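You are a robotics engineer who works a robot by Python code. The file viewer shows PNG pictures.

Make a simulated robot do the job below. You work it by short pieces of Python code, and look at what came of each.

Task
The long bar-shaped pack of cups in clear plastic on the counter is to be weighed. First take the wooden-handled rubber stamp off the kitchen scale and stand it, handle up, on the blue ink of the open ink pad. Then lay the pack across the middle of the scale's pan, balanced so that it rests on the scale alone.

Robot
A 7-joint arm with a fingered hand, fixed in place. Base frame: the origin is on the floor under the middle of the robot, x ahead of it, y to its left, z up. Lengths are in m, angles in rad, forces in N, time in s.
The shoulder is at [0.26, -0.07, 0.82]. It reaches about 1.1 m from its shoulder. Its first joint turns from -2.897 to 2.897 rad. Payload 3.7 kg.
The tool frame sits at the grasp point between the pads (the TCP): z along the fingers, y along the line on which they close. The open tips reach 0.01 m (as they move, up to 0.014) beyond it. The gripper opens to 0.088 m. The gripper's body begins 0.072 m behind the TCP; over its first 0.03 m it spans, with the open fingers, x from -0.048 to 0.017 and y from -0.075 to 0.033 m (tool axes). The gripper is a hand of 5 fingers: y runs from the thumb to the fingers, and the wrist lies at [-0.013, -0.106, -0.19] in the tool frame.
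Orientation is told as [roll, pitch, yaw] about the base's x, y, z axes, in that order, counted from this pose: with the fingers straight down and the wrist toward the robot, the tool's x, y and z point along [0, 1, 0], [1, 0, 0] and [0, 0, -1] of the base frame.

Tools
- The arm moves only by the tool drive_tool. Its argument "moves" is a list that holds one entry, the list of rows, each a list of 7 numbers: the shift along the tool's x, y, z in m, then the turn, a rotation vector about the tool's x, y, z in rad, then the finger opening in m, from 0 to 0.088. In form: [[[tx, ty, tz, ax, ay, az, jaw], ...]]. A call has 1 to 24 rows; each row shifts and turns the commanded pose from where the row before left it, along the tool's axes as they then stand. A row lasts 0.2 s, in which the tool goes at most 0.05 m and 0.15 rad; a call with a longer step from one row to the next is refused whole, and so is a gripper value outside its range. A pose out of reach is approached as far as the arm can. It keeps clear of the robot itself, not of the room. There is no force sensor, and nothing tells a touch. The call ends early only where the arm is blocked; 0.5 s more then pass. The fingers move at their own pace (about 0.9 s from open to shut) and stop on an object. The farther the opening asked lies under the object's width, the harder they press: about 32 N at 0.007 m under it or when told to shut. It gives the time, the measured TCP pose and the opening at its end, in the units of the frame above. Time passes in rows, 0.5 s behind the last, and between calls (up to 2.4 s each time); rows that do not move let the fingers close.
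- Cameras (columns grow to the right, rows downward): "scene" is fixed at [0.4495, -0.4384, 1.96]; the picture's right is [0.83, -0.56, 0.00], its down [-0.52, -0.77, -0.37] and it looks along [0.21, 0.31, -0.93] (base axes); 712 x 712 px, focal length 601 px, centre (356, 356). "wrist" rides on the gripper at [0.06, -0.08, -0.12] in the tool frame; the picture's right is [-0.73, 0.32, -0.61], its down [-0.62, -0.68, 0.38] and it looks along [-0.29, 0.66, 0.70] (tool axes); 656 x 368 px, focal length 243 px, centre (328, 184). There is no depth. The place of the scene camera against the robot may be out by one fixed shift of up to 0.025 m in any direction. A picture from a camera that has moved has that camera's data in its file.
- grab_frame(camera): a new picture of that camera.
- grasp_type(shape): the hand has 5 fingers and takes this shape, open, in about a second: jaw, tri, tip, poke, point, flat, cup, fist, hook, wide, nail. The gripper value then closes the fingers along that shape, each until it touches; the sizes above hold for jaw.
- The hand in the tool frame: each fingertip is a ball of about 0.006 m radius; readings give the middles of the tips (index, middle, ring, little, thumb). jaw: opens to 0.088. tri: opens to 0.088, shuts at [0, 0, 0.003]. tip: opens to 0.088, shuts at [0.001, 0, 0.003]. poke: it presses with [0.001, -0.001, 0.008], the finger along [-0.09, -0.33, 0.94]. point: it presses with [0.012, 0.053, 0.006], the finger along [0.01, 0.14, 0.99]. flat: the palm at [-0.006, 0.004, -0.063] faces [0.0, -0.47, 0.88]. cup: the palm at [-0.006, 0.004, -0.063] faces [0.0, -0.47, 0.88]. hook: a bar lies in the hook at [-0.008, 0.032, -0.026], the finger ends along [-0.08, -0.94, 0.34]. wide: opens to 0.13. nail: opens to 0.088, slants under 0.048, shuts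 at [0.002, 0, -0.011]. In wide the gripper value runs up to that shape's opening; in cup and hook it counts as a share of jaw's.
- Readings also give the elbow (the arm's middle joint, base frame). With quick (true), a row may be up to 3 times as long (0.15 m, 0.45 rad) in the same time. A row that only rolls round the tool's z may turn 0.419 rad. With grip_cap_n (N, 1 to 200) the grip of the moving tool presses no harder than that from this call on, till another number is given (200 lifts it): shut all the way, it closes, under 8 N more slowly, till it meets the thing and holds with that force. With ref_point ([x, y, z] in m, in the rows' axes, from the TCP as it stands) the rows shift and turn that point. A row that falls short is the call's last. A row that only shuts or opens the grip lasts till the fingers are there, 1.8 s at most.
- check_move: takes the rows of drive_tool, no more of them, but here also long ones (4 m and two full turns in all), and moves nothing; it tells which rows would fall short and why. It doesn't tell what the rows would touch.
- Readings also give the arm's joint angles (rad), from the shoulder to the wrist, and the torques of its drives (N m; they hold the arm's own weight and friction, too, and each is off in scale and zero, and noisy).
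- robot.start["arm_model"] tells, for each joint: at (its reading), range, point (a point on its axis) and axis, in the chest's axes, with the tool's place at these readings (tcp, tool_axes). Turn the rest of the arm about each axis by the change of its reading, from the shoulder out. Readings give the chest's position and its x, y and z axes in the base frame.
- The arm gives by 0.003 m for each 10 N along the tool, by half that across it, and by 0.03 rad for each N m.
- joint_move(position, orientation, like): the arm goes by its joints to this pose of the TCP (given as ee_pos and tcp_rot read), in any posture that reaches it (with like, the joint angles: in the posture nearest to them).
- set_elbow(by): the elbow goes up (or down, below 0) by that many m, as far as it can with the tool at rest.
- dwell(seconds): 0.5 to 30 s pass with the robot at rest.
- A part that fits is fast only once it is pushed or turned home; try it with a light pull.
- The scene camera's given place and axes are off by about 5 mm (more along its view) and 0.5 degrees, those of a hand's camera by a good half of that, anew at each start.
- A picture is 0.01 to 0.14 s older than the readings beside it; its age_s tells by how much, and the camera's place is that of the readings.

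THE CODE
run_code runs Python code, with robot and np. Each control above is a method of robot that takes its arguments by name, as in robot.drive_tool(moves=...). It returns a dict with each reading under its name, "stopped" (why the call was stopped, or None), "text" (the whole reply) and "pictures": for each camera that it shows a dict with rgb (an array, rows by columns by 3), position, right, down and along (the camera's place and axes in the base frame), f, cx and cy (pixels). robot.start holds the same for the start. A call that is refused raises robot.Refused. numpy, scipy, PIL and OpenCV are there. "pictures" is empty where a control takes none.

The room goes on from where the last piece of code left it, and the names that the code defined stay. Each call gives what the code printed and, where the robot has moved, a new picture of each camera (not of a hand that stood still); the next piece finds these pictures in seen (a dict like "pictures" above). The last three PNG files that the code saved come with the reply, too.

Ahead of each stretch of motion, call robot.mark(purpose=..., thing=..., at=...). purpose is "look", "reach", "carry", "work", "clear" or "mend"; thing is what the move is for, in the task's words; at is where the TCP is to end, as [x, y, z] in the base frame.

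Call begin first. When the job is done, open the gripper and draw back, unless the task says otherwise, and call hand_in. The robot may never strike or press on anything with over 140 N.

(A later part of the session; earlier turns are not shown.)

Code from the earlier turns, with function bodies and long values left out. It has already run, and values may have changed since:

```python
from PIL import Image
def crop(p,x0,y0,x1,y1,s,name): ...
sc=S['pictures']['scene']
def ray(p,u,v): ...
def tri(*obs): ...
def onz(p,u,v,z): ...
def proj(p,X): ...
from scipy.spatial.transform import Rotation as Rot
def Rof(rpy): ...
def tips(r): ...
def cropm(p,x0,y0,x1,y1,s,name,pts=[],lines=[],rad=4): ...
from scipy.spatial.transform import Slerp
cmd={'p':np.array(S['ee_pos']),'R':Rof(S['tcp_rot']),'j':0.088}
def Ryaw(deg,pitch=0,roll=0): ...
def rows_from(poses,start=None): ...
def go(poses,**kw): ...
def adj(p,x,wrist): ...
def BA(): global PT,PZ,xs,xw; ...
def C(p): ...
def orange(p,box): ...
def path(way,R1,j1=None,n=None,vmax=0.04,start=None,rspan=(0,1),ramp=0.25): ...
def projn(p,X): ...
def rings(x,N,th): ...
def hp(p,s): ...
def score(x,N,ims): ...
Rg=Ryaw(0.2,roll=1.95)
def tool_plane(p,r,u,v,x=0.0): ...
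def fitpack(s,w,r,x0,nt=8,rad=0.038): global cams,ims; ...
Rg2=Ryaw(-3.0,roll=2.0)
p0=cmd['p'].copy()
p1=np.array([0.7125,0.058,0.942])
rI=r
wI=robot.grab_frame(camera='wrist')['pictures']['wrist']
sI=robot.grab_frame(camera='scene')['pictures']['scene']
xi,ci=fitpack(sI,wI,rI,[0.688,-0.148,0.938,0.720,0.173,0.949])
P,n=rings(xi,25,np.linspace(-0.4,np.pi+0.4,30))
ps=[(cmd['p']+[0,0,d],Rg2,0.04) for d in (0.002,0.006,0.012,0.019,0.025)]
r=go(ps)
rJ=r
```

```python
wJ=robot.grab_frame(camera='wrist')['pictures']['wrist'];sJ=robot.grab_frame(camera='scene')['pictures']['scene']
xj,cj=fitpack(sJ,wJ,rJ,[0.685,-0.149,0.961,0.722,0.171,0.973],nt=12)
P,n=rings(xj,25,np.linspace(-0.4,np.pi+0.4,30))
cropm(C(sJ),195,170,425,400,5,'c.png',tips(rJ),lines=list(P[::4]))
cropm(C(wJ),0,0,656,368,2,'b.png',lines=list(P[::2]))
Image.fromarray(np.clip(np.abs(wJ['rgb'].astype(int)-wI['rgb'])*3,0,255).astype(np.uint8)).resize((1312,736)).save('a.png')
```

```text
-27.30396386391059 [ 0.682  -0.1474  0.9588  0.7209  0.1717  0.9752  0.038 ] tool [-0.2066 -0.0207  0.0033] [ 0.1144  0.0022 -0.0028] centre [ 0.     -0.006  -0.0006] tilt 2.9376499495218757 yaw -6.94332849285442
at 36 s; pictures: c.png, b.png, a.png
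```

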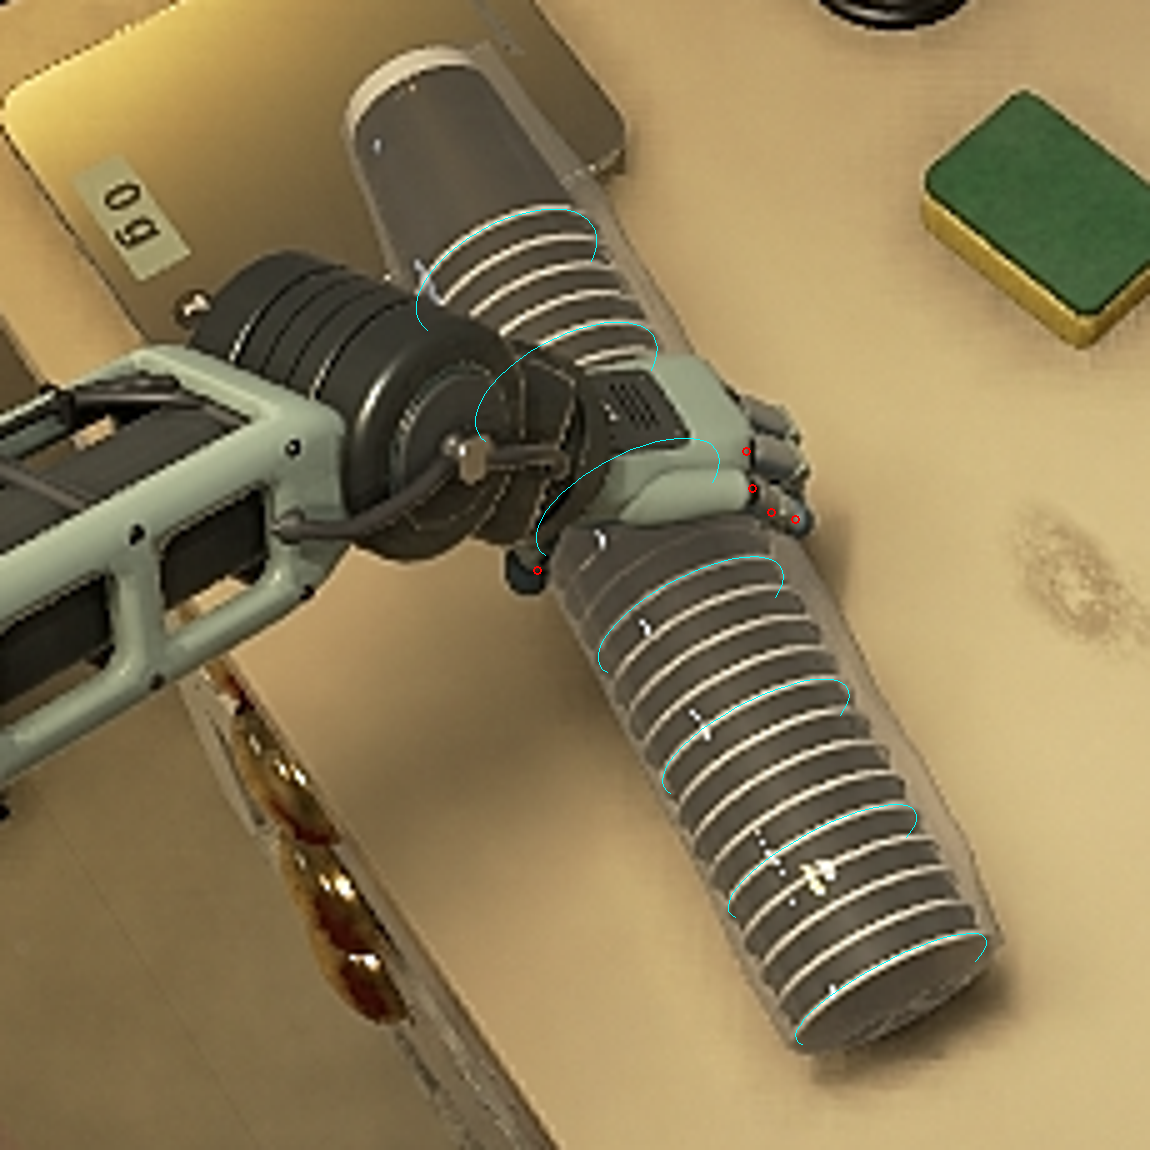

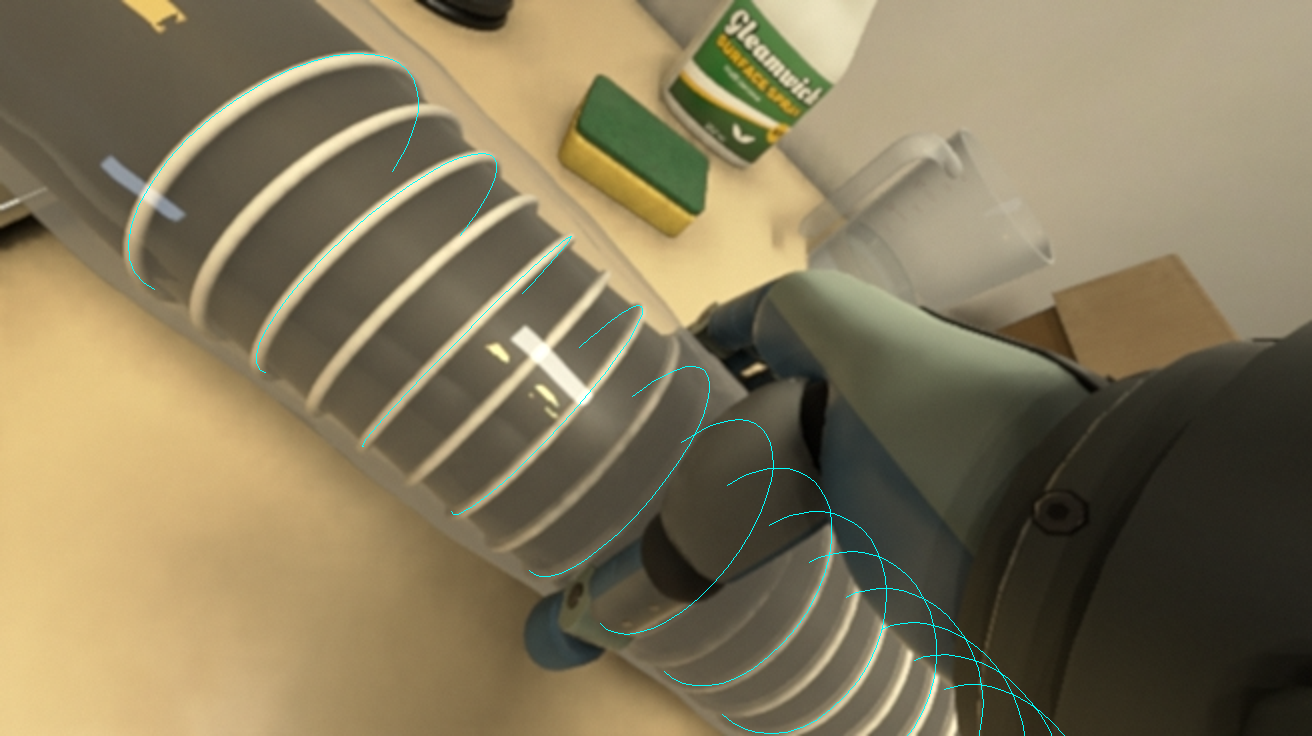

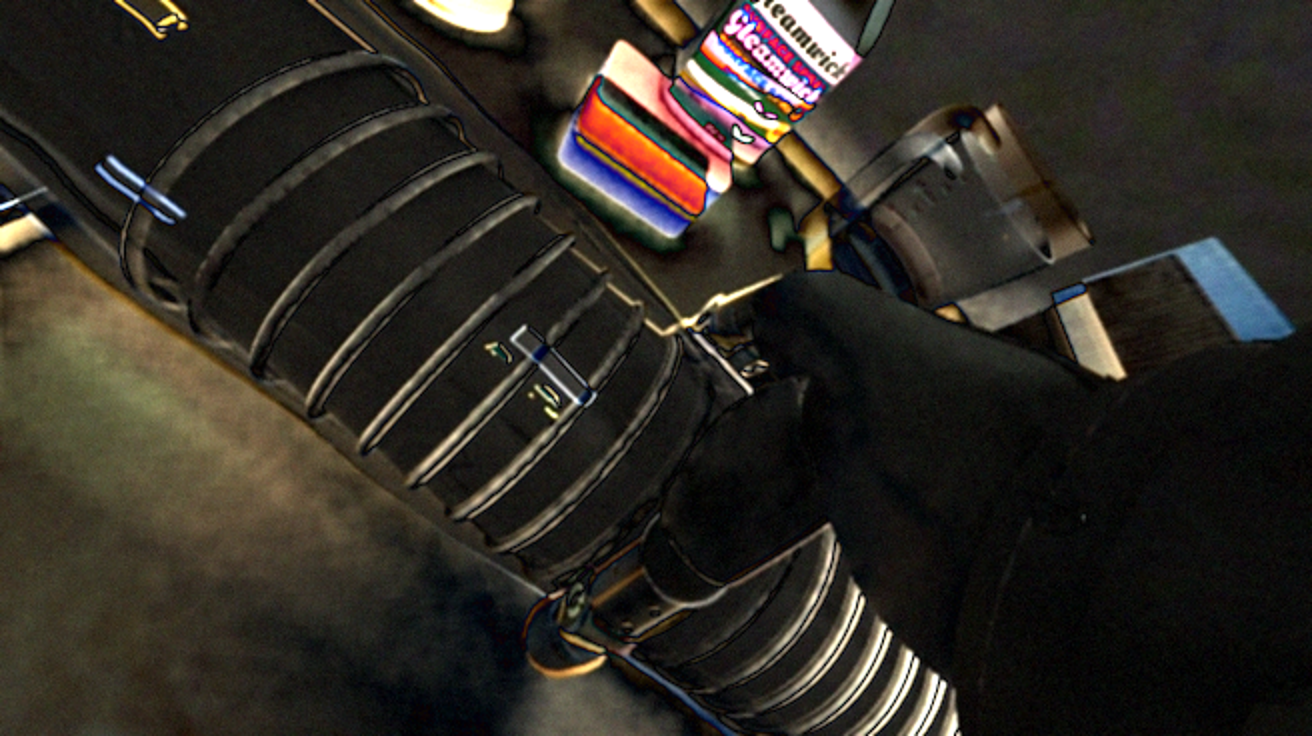

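```python
robot.mark(purpose="carry",thing="long bar-shaped pack of cups",at=[0.714,0.321,0.957])
Rq=Ryaw(4.0,roll=-0.5)
ps=path([[0.7128,0.10,0.979],[0.7135,0.27,0.98],[0.7138,0.3205,0.966]],Rq,0.04,n=14,rspan=(0.0,0.7),ramp=0.35)
r=go(ps);rK=r
```

```text
time: 38.9
ee_pos: [0.7146, 0.3224, 0.9667]
tcp_rot: [-0.006, -0.001, 0.071]
finger_gap: 0.0812
shape: wide
fingertips: [[0.0047, 0.0428, 0.0035], [-0.0104, 0.0379, 0.0035], [-0.0232, 0.0385, 0.0004], [-0.0364, 0.04, -0.0113], [0.0003, -0.0497, 0.0008]]
joint angles: [-0.278, 0.18, 0.618, 1.805, -0.768, 0.852, 1.213]
joint torques: [0.24, -19.55, 2.17, -11.09, -0.59, -0.44, -0.03]
elbow: [0.3648, -0.0142, 1.2723]
joints allow a turn about the tool's z of: [2.094, -3.316]
chest position: [0.2609, -0.0001, 0.819]
chest axes: [[1.0, 0.0, -0.0011], [0.0, 1.0, -0.0002], [0.0011, 0.0002, 1.0]]
cmd [0.7138 0.3205 0.966 ] err [0.0008 0.0019 0.0007] [ 0.0028 -0.0008  0.0012]
at 39 s; pictures: scene, wrist
```

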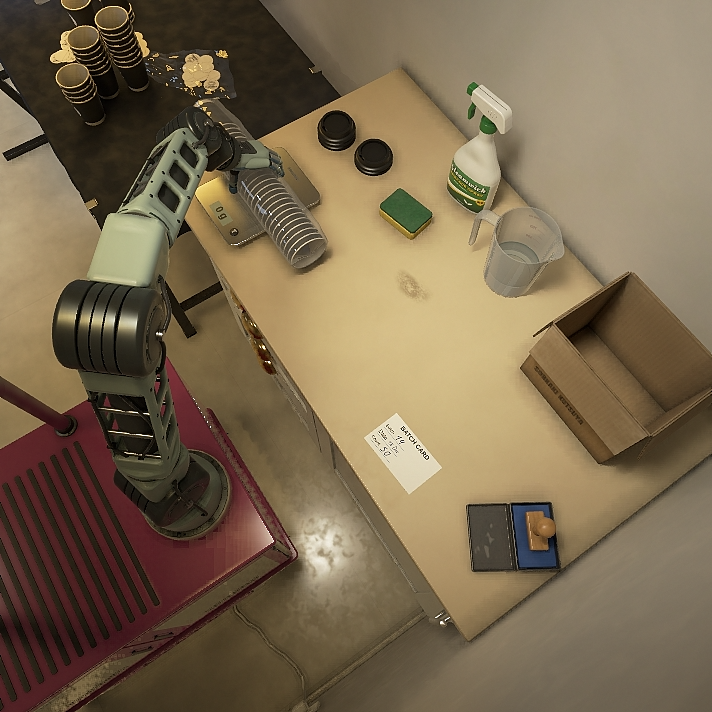

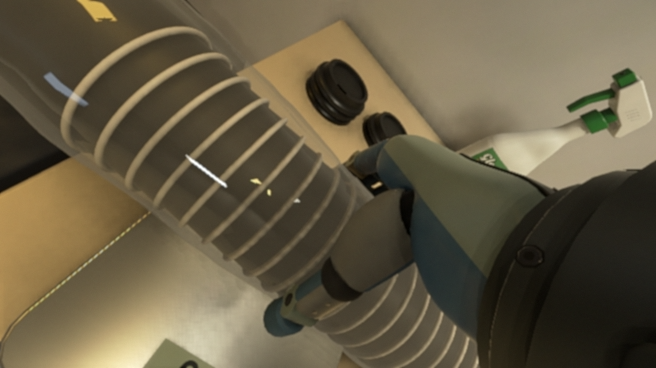

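```python
wK=robot.grab_frame(camera='wrist')['pictures']['wrist'];sK=robot.grab_frame(camera='scene')['pictures']['scene']
Rm=Rof(rK['tcp_rot']);a=np.array(rK['ee_pos'])+Rm@[-0.2066,-0.0207,0.0033];b=np.array(rK['ee_pos'])+Rm@[0.1144,0.0022,-0.0028];print(a,b)
xk,ck=fitpack(sK,wK,rK,np.r_[a,b],nt=12)
P,n=rings(xk,25,np.linspace(-0.4,np.pi+0.4,30))
cropm(C(sK),170,80,350,290,6,'c.png',tips(rK),lines=list(P[::4]))
cropm(C(wK),0,0,656,368,2,'b.png',lines=list(P[::2]))
```

```text
[0.7086 0.1148 0.9646] [0.7087 0.4367 0.9688]
-23.28770463632967 [0.7106 0.1131 0.9641 0.7087 0.4365 0.9678 0.038 ] tool [-0.2084 -0.0189  0.0038] [ 0.1142  0.0022 -0.0018] centre [ 0.     -0.0052  0.0002] tilt 0.6454626733840934 yaw 0.33517569991722995
at 39 s; pictures: c.png, b.png
```

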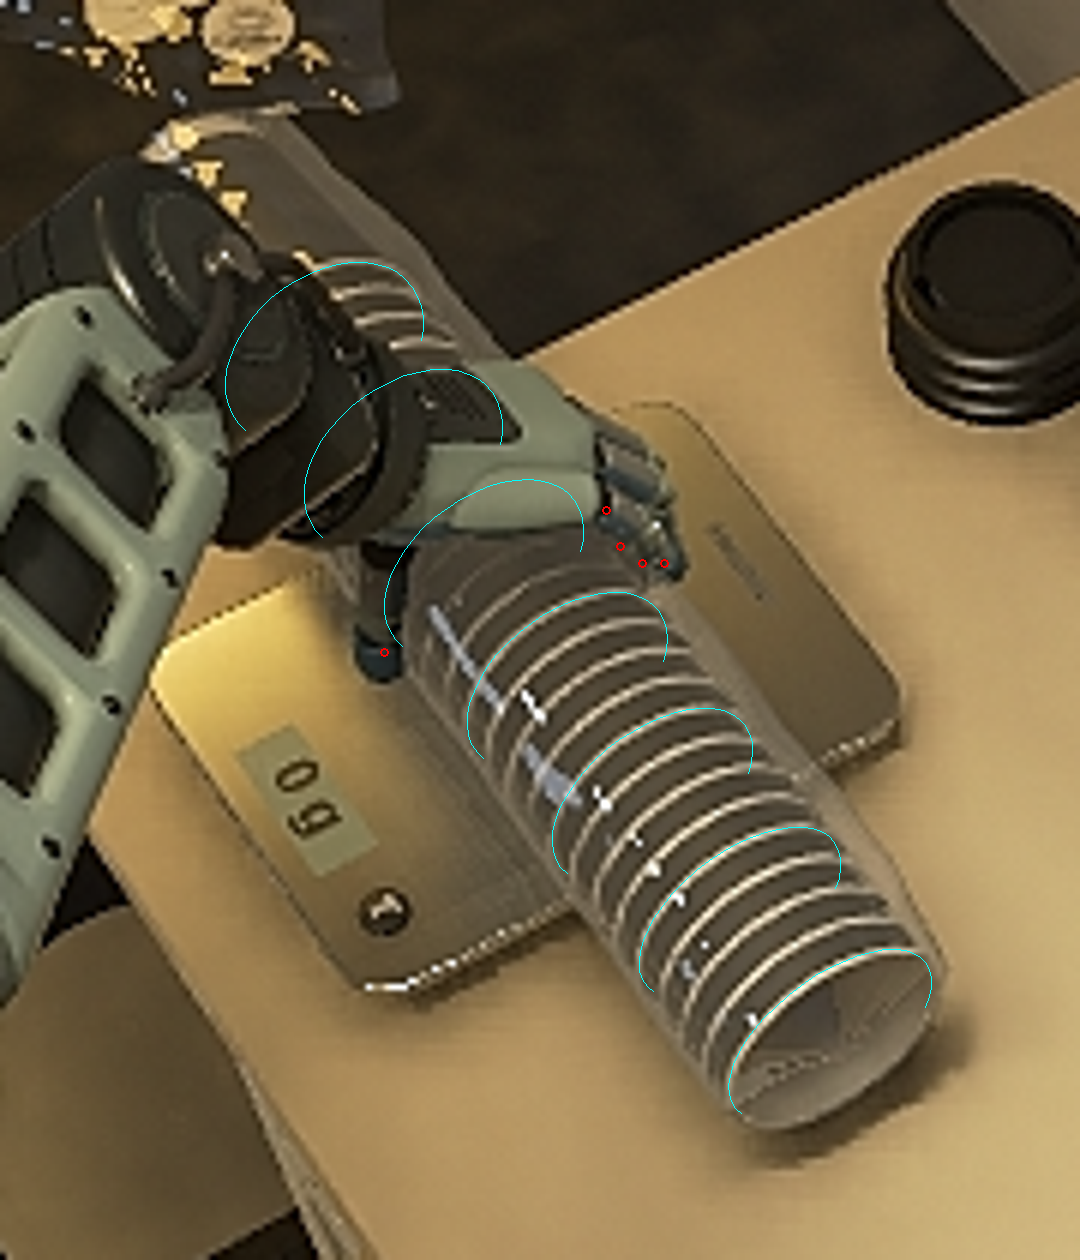

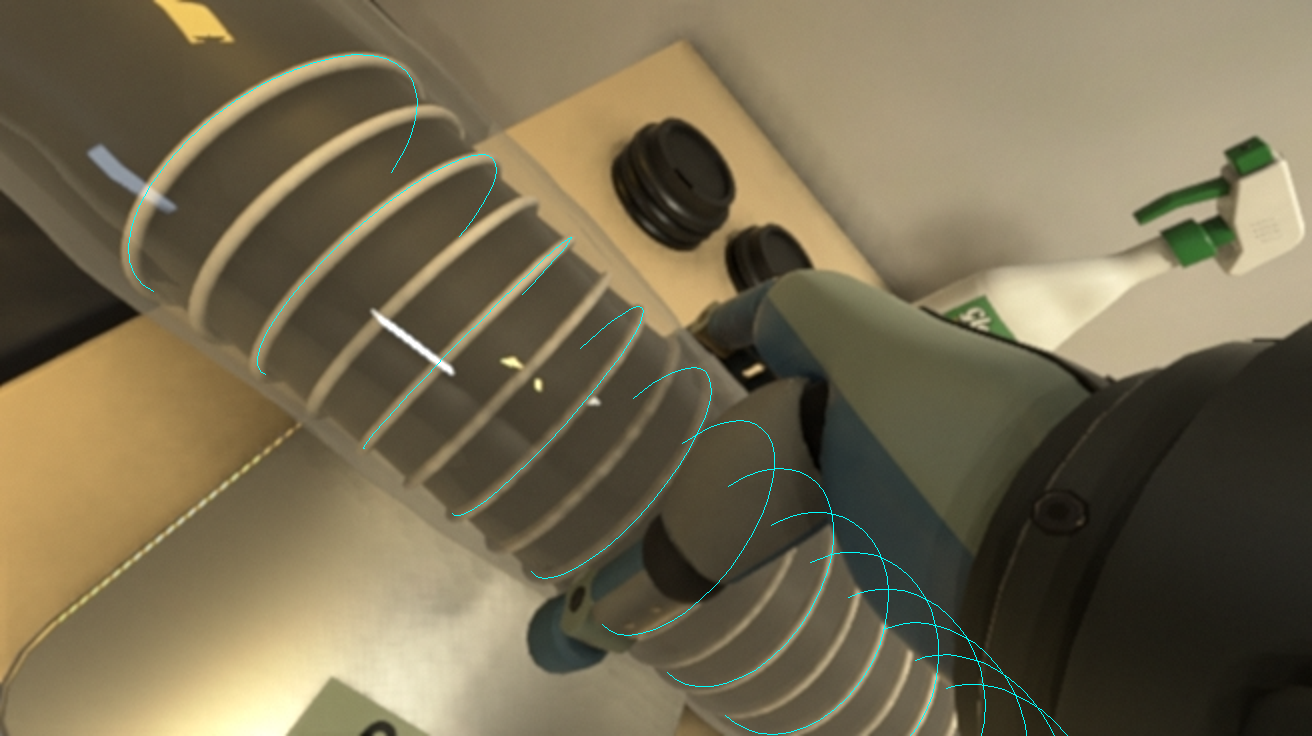

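```python
Rq2=Ryaw(3.8,roll=-1.05)
sl=Slerp([0,1],Rot.from_matrix([Rq,Rq2]))
ps=[(np.array([0.7135,0.3195,z]),sl(a).as_matrix(),0.04) for z,a in ((0.963,0.5),(0.960,1),(0.958,1),(0.9565,1))]
r=go(ps);rL=r
```

```text
time: 39.9
ee_pos: [0.7131, 0.321, 0.9577]
tcp_rot: [-0.015, -0.001, 0.072]
finger_gap: 0.0812
shape: wide
fingertips: [[0.0047, 0.0428, 0.0035], [-0.0104, 0.0379, 0.0035], [-0.0245, 0.0384, -0.0003], [-0.0364, 0.04, -0.0113], [0.0003, -0.0497, 0.0008]]
joint angles: [-0.286, 0.187, 0.613, 1.82, -0.789, 0.846, 1.232]
joint torques: [-0.5, -19.5, 2.04, -11.53, -0.71, -0.24, -0.02]
elbow: [0.3651, -0.0131, 1.2741]
joints allow a turn about the tool's z of: [2.094, -3.316]
chest position: [0.2609, -0.0001, 0.819]
chest axes: [[1.0, 0.0, -0.0011], [0.0, 1.0, -0.0002], [0.0011, 0.0002, 1.0]]
cmd [0.7135 0.3195 0.9565] err [-0.0004  0.0015  0.0012] [ 0.0034 -0.0008  0.0057]
at 40 s; pictures: scene, wrist
```

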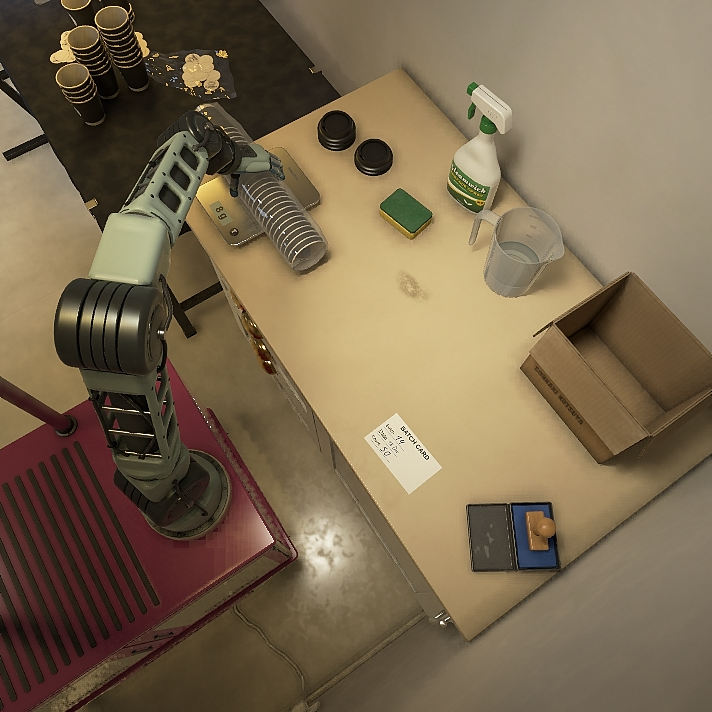

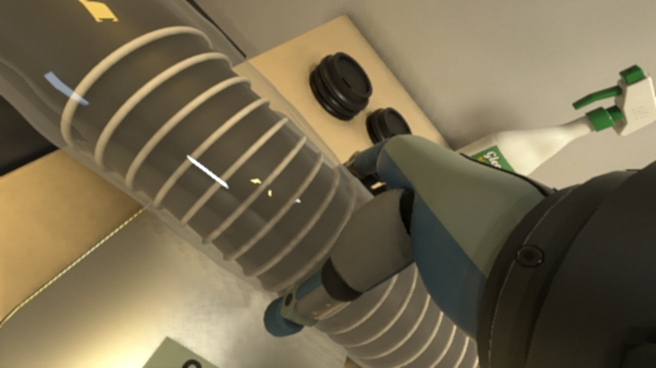

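```python
p1=np.array([0.7135,0.3195,0.9551])
r=go([(p1,Rq2,0.04),(p1,Rq2,0.04)])
robot.mark(purpose="clear",thing="long bar-shaped pack of cups",at=[0.713,0.321,0.956])
r=go([(p1,Rq2,0.09),(p1,Rq2,0.112)]);rM=r
```

```text
time: 40.4
ee_pos: [0.7126, 0.3209, 0.9574]
tcp_rot: [-0.018, 0.001, 0.061]
finger_gap: 0.0812
shape: wide
fingertips: [[0.0047, 0.0428, 0.0035], [-0.0104, 0.0379, 0.0035], [-0.0245, 0.0384, -0.0003], [-0.0364, 0.04, -0.0113], [0.0003, -0.0497, 0.0008]]
joint angles: [-0.29, 0.187, 0.611, 1.82, -0.792, 0.853, 1.243]
joint torques: [0.25, -17.97, 1.86, -10.66, -0.51, -0.07, 0.08]
elbow: [0.3688, -0.01, 1.2748]
joints allow a turn about the tool's z of: [2.269, -3.316]
chest position: [0.2608, -0.0001, 0.819]
chest axes: [[1.0, 0.0, -0.001], [0.0, 1.0, -0.0002], [0.001, 0.0002, 1.0]]
cmd [0.7135 0.3195 0.9551] err [-0.0009  0.0014  0.0023] [ 0.0003  0.001  -0.0053]
time: 42.2
ee_pos: [0.7144, 0.3198, 0.9574]
tcp_rot: [-0.018, 0.001, 0.061]
finger_gap: 0.1118
shape: wide
fingertips: [[0.0052, 0.0607, -0.0057], [-0.0102, 0.0619, -0.0033], [-0.0238, 0.0618, -0.0073], [-0.0365, 0.06, -0.0241], [-0.0006, -0.0627, -0.0047]]
joint angles: [-0.29, 0.188, 0.611, 1.822, -0.794, 0.852, 1.244]
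joint torques: [0.01, -17.75, 1.96, -10.05, -0.44, -0.22, 0.0]
elbow: [0.3688, -0.01, 1.2748]
joints allow a turn about the tool's z of: [2.269, -3.316]
chest position: [0.2608, -0.0001, 0.819]
chest axes: [[1.0, 0.0, -0.001], [0.0, 1.0, -0.0002], [0.001, 0.0002, 1.0]]
cmd [0.7135 0.3195 0.9551] err [0.0009 0.0003 0.0023] [ 0.0003  0.001  -0.0053]
at 42 s; pictures: scene, wrist
```

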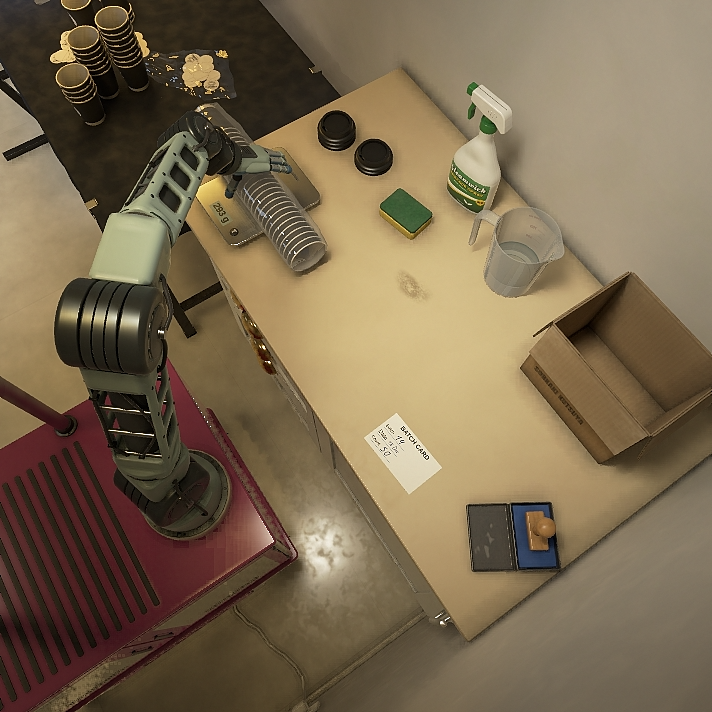

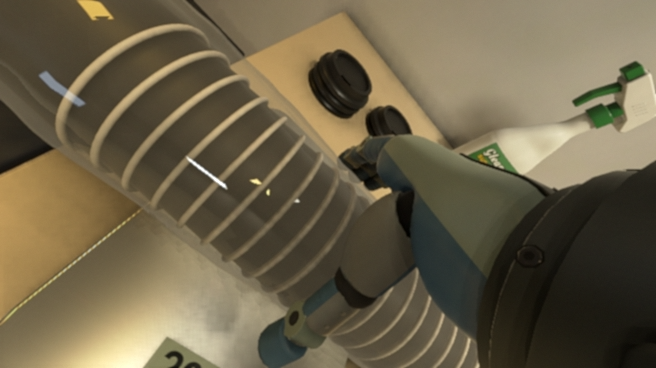

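```python
robot.mark(purpose="clear",thing="long bar-shaped pack of cups",at=[0.58,0.14,1.14])
ps=path([[0.7125,0.3195,1.0],[0.708,0.315,1.05],[0.66,0.25,1.115],[0.58,0.14,1.14]],Ryaw(4),0.125,n=14,rspan=(0.3,1),ramp=0.35)
r=go(ps);rN=r
```

```text
time: 45.4
ee_pos: [0.5807, 0.1397, 1.142]
tcp_rot: [-0.001, -0.002, 0.074]
finger_gap: 0.1252
shape: wide
fingertips: [[0.0044, 0.0681, -0.0094], [-0.0108, 0.0684, -0.0091], [-0.0232, 0.0683, -0.012], [-0.0383, 0.0642, -0.0307], [-0.0006, -0.0685, -0.0112]]
joint angles: [-0.182, -0.394, 0.337, 1.883, -0.166, 1.049, 0.499]
joint torques: [-0.07, -0.5, -0.76, -10.45, -0.29, -0.47, 0.07]
elbow: [0.1176, -0.0797, 1.2656]
joints allow a turn about the tool's z of: [1.92, -2.618]
chest position: [0.2606, -0.0004, 0.8191]
chest axes: [[1.0, 0.0, -0.0007], [0.0, 1.0, 0.0001], [0.0007, -0.0001, 1.0]]
cmd [0.58 0.14 1.14] err [ 0.0007 -0.0003  0.002 ] [-0.0009 -0.0021  0.0042]
at 45 s; pictures: scene, wrist
```

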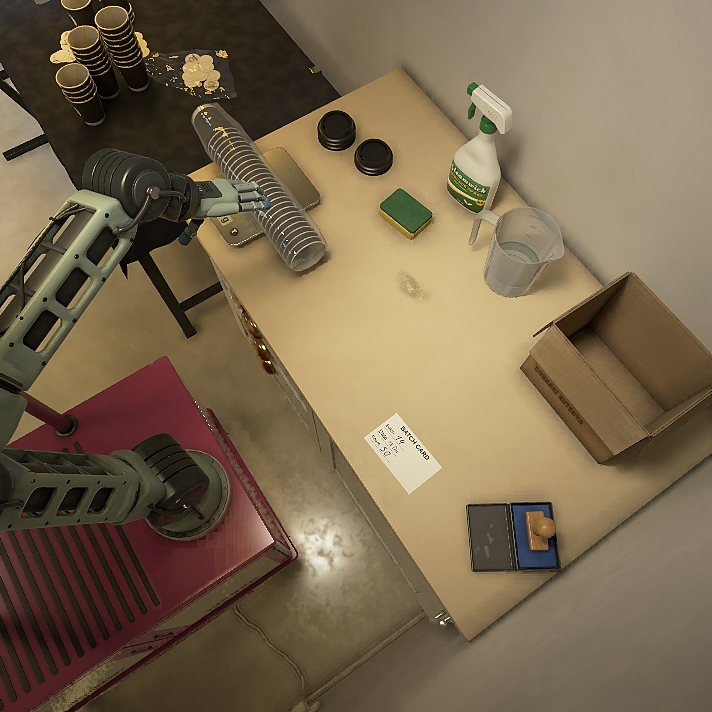

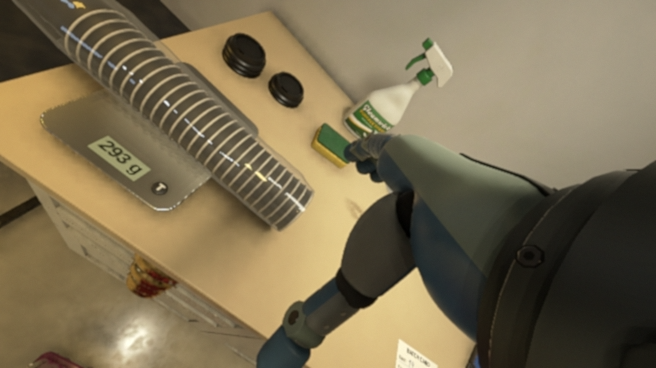

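```python
wN=robot.grab_frame(camera='wrist')['pictures']['wrist'];sN=robot.grab_frame(camera='scene')['pictures']['scene']
xn,cn=fitpack(sN,wN,rN,[0.709,0.112,0.957,0.708,0.435,0.957],nt=8)
print('middle y',(xn[1]-0.002+xn[4]+0.093)/2,'x',(xn[0]+xn[3])/2,'pan middle (0.708,0.318)')
crop(wN,0,0,340,250,4,'a.png')
crop(sN,450,480,590,600,7,'b.png')
Image.fromarray(np.clip(np.abs(sN['rgb'].astype(int)-sc['rgb'])*3,0,255).astype(np.uint8)).save('c.png')
```

```text
-31.172844756377494 [0.7078 0.1112 0.9576 0.7073 0.4344 0.9579 0.038 ] tool [-0.0377  0.1243  0.1847] [0.2847 0.1477 0.1841] centre [0.     0.127  0.1846] tilt 0.06530879987528981 yaw 0.08953349066310995
middle y 0.31826973339054415 x 0.7075717585605041 pan middle (0.708,0.318)
at 45 s; pictures: a.png, b.png, c.png
```

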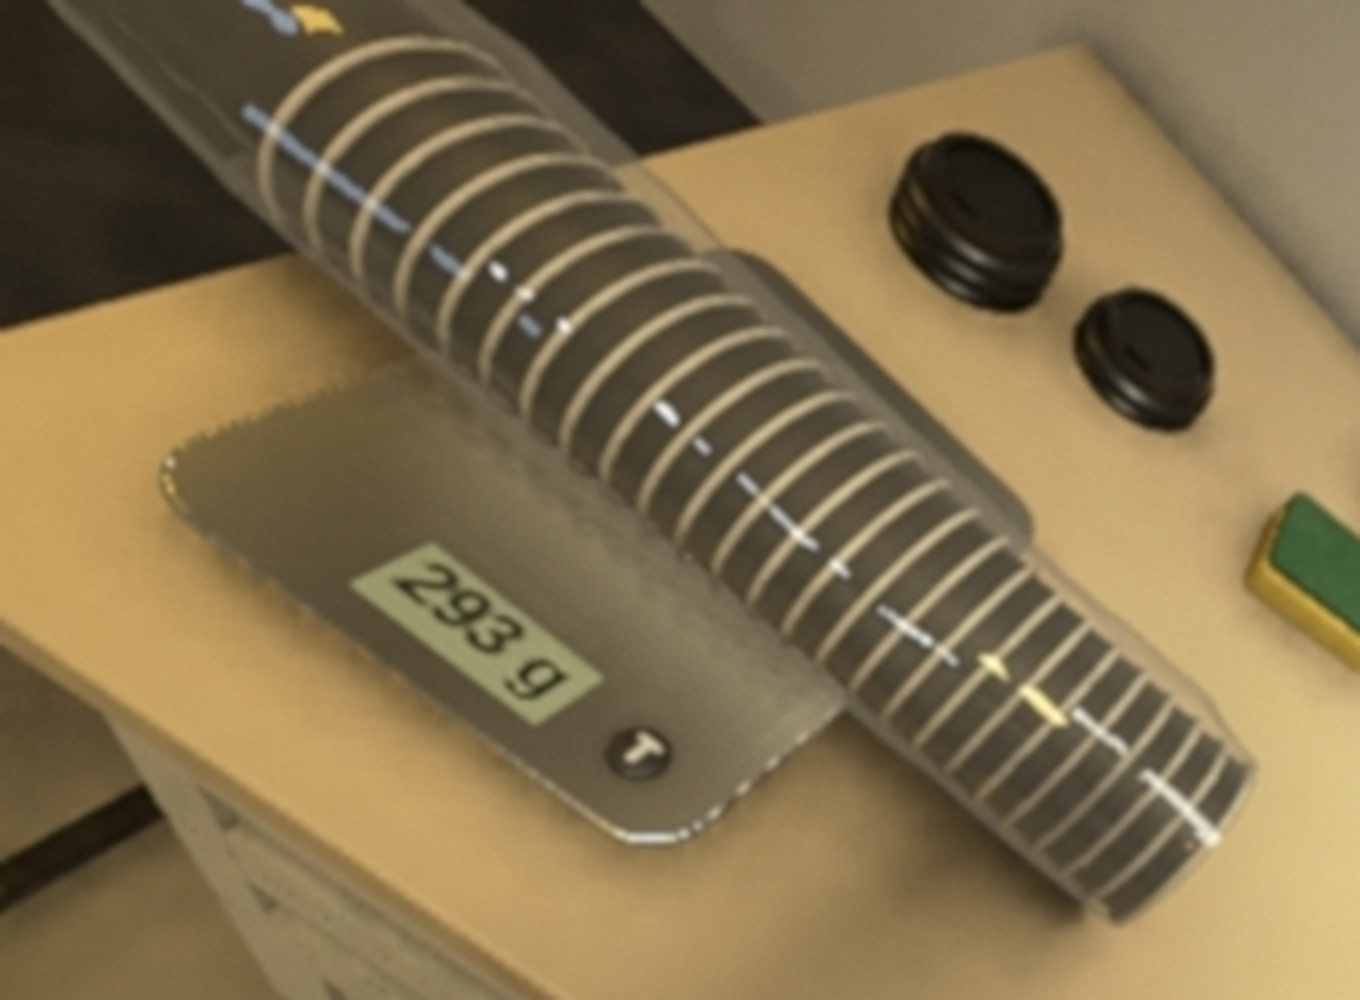

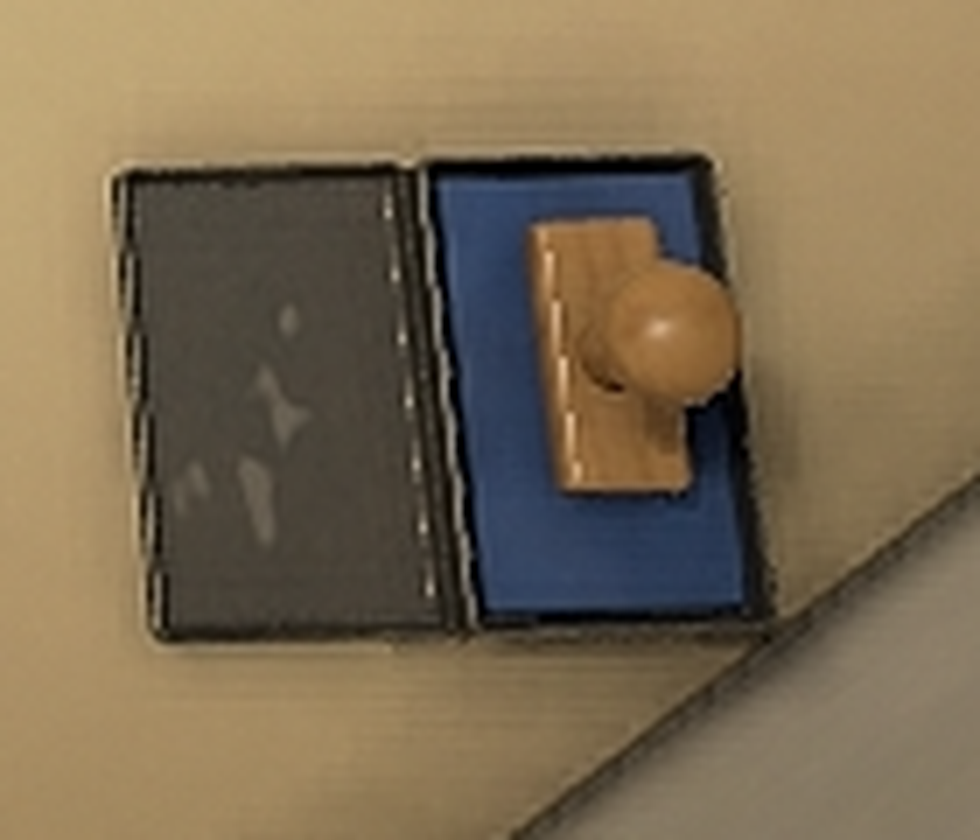

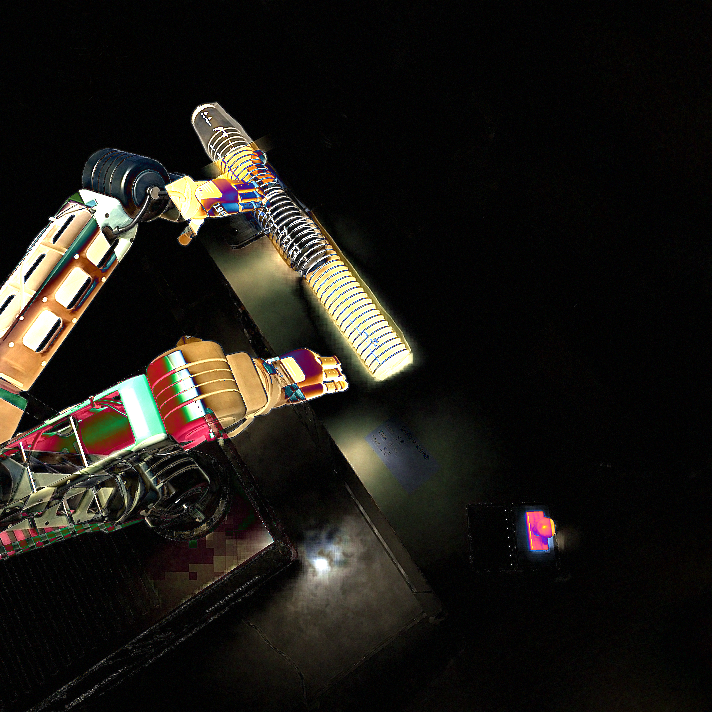

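Request:
hand_in()

```text
Handed in.
```

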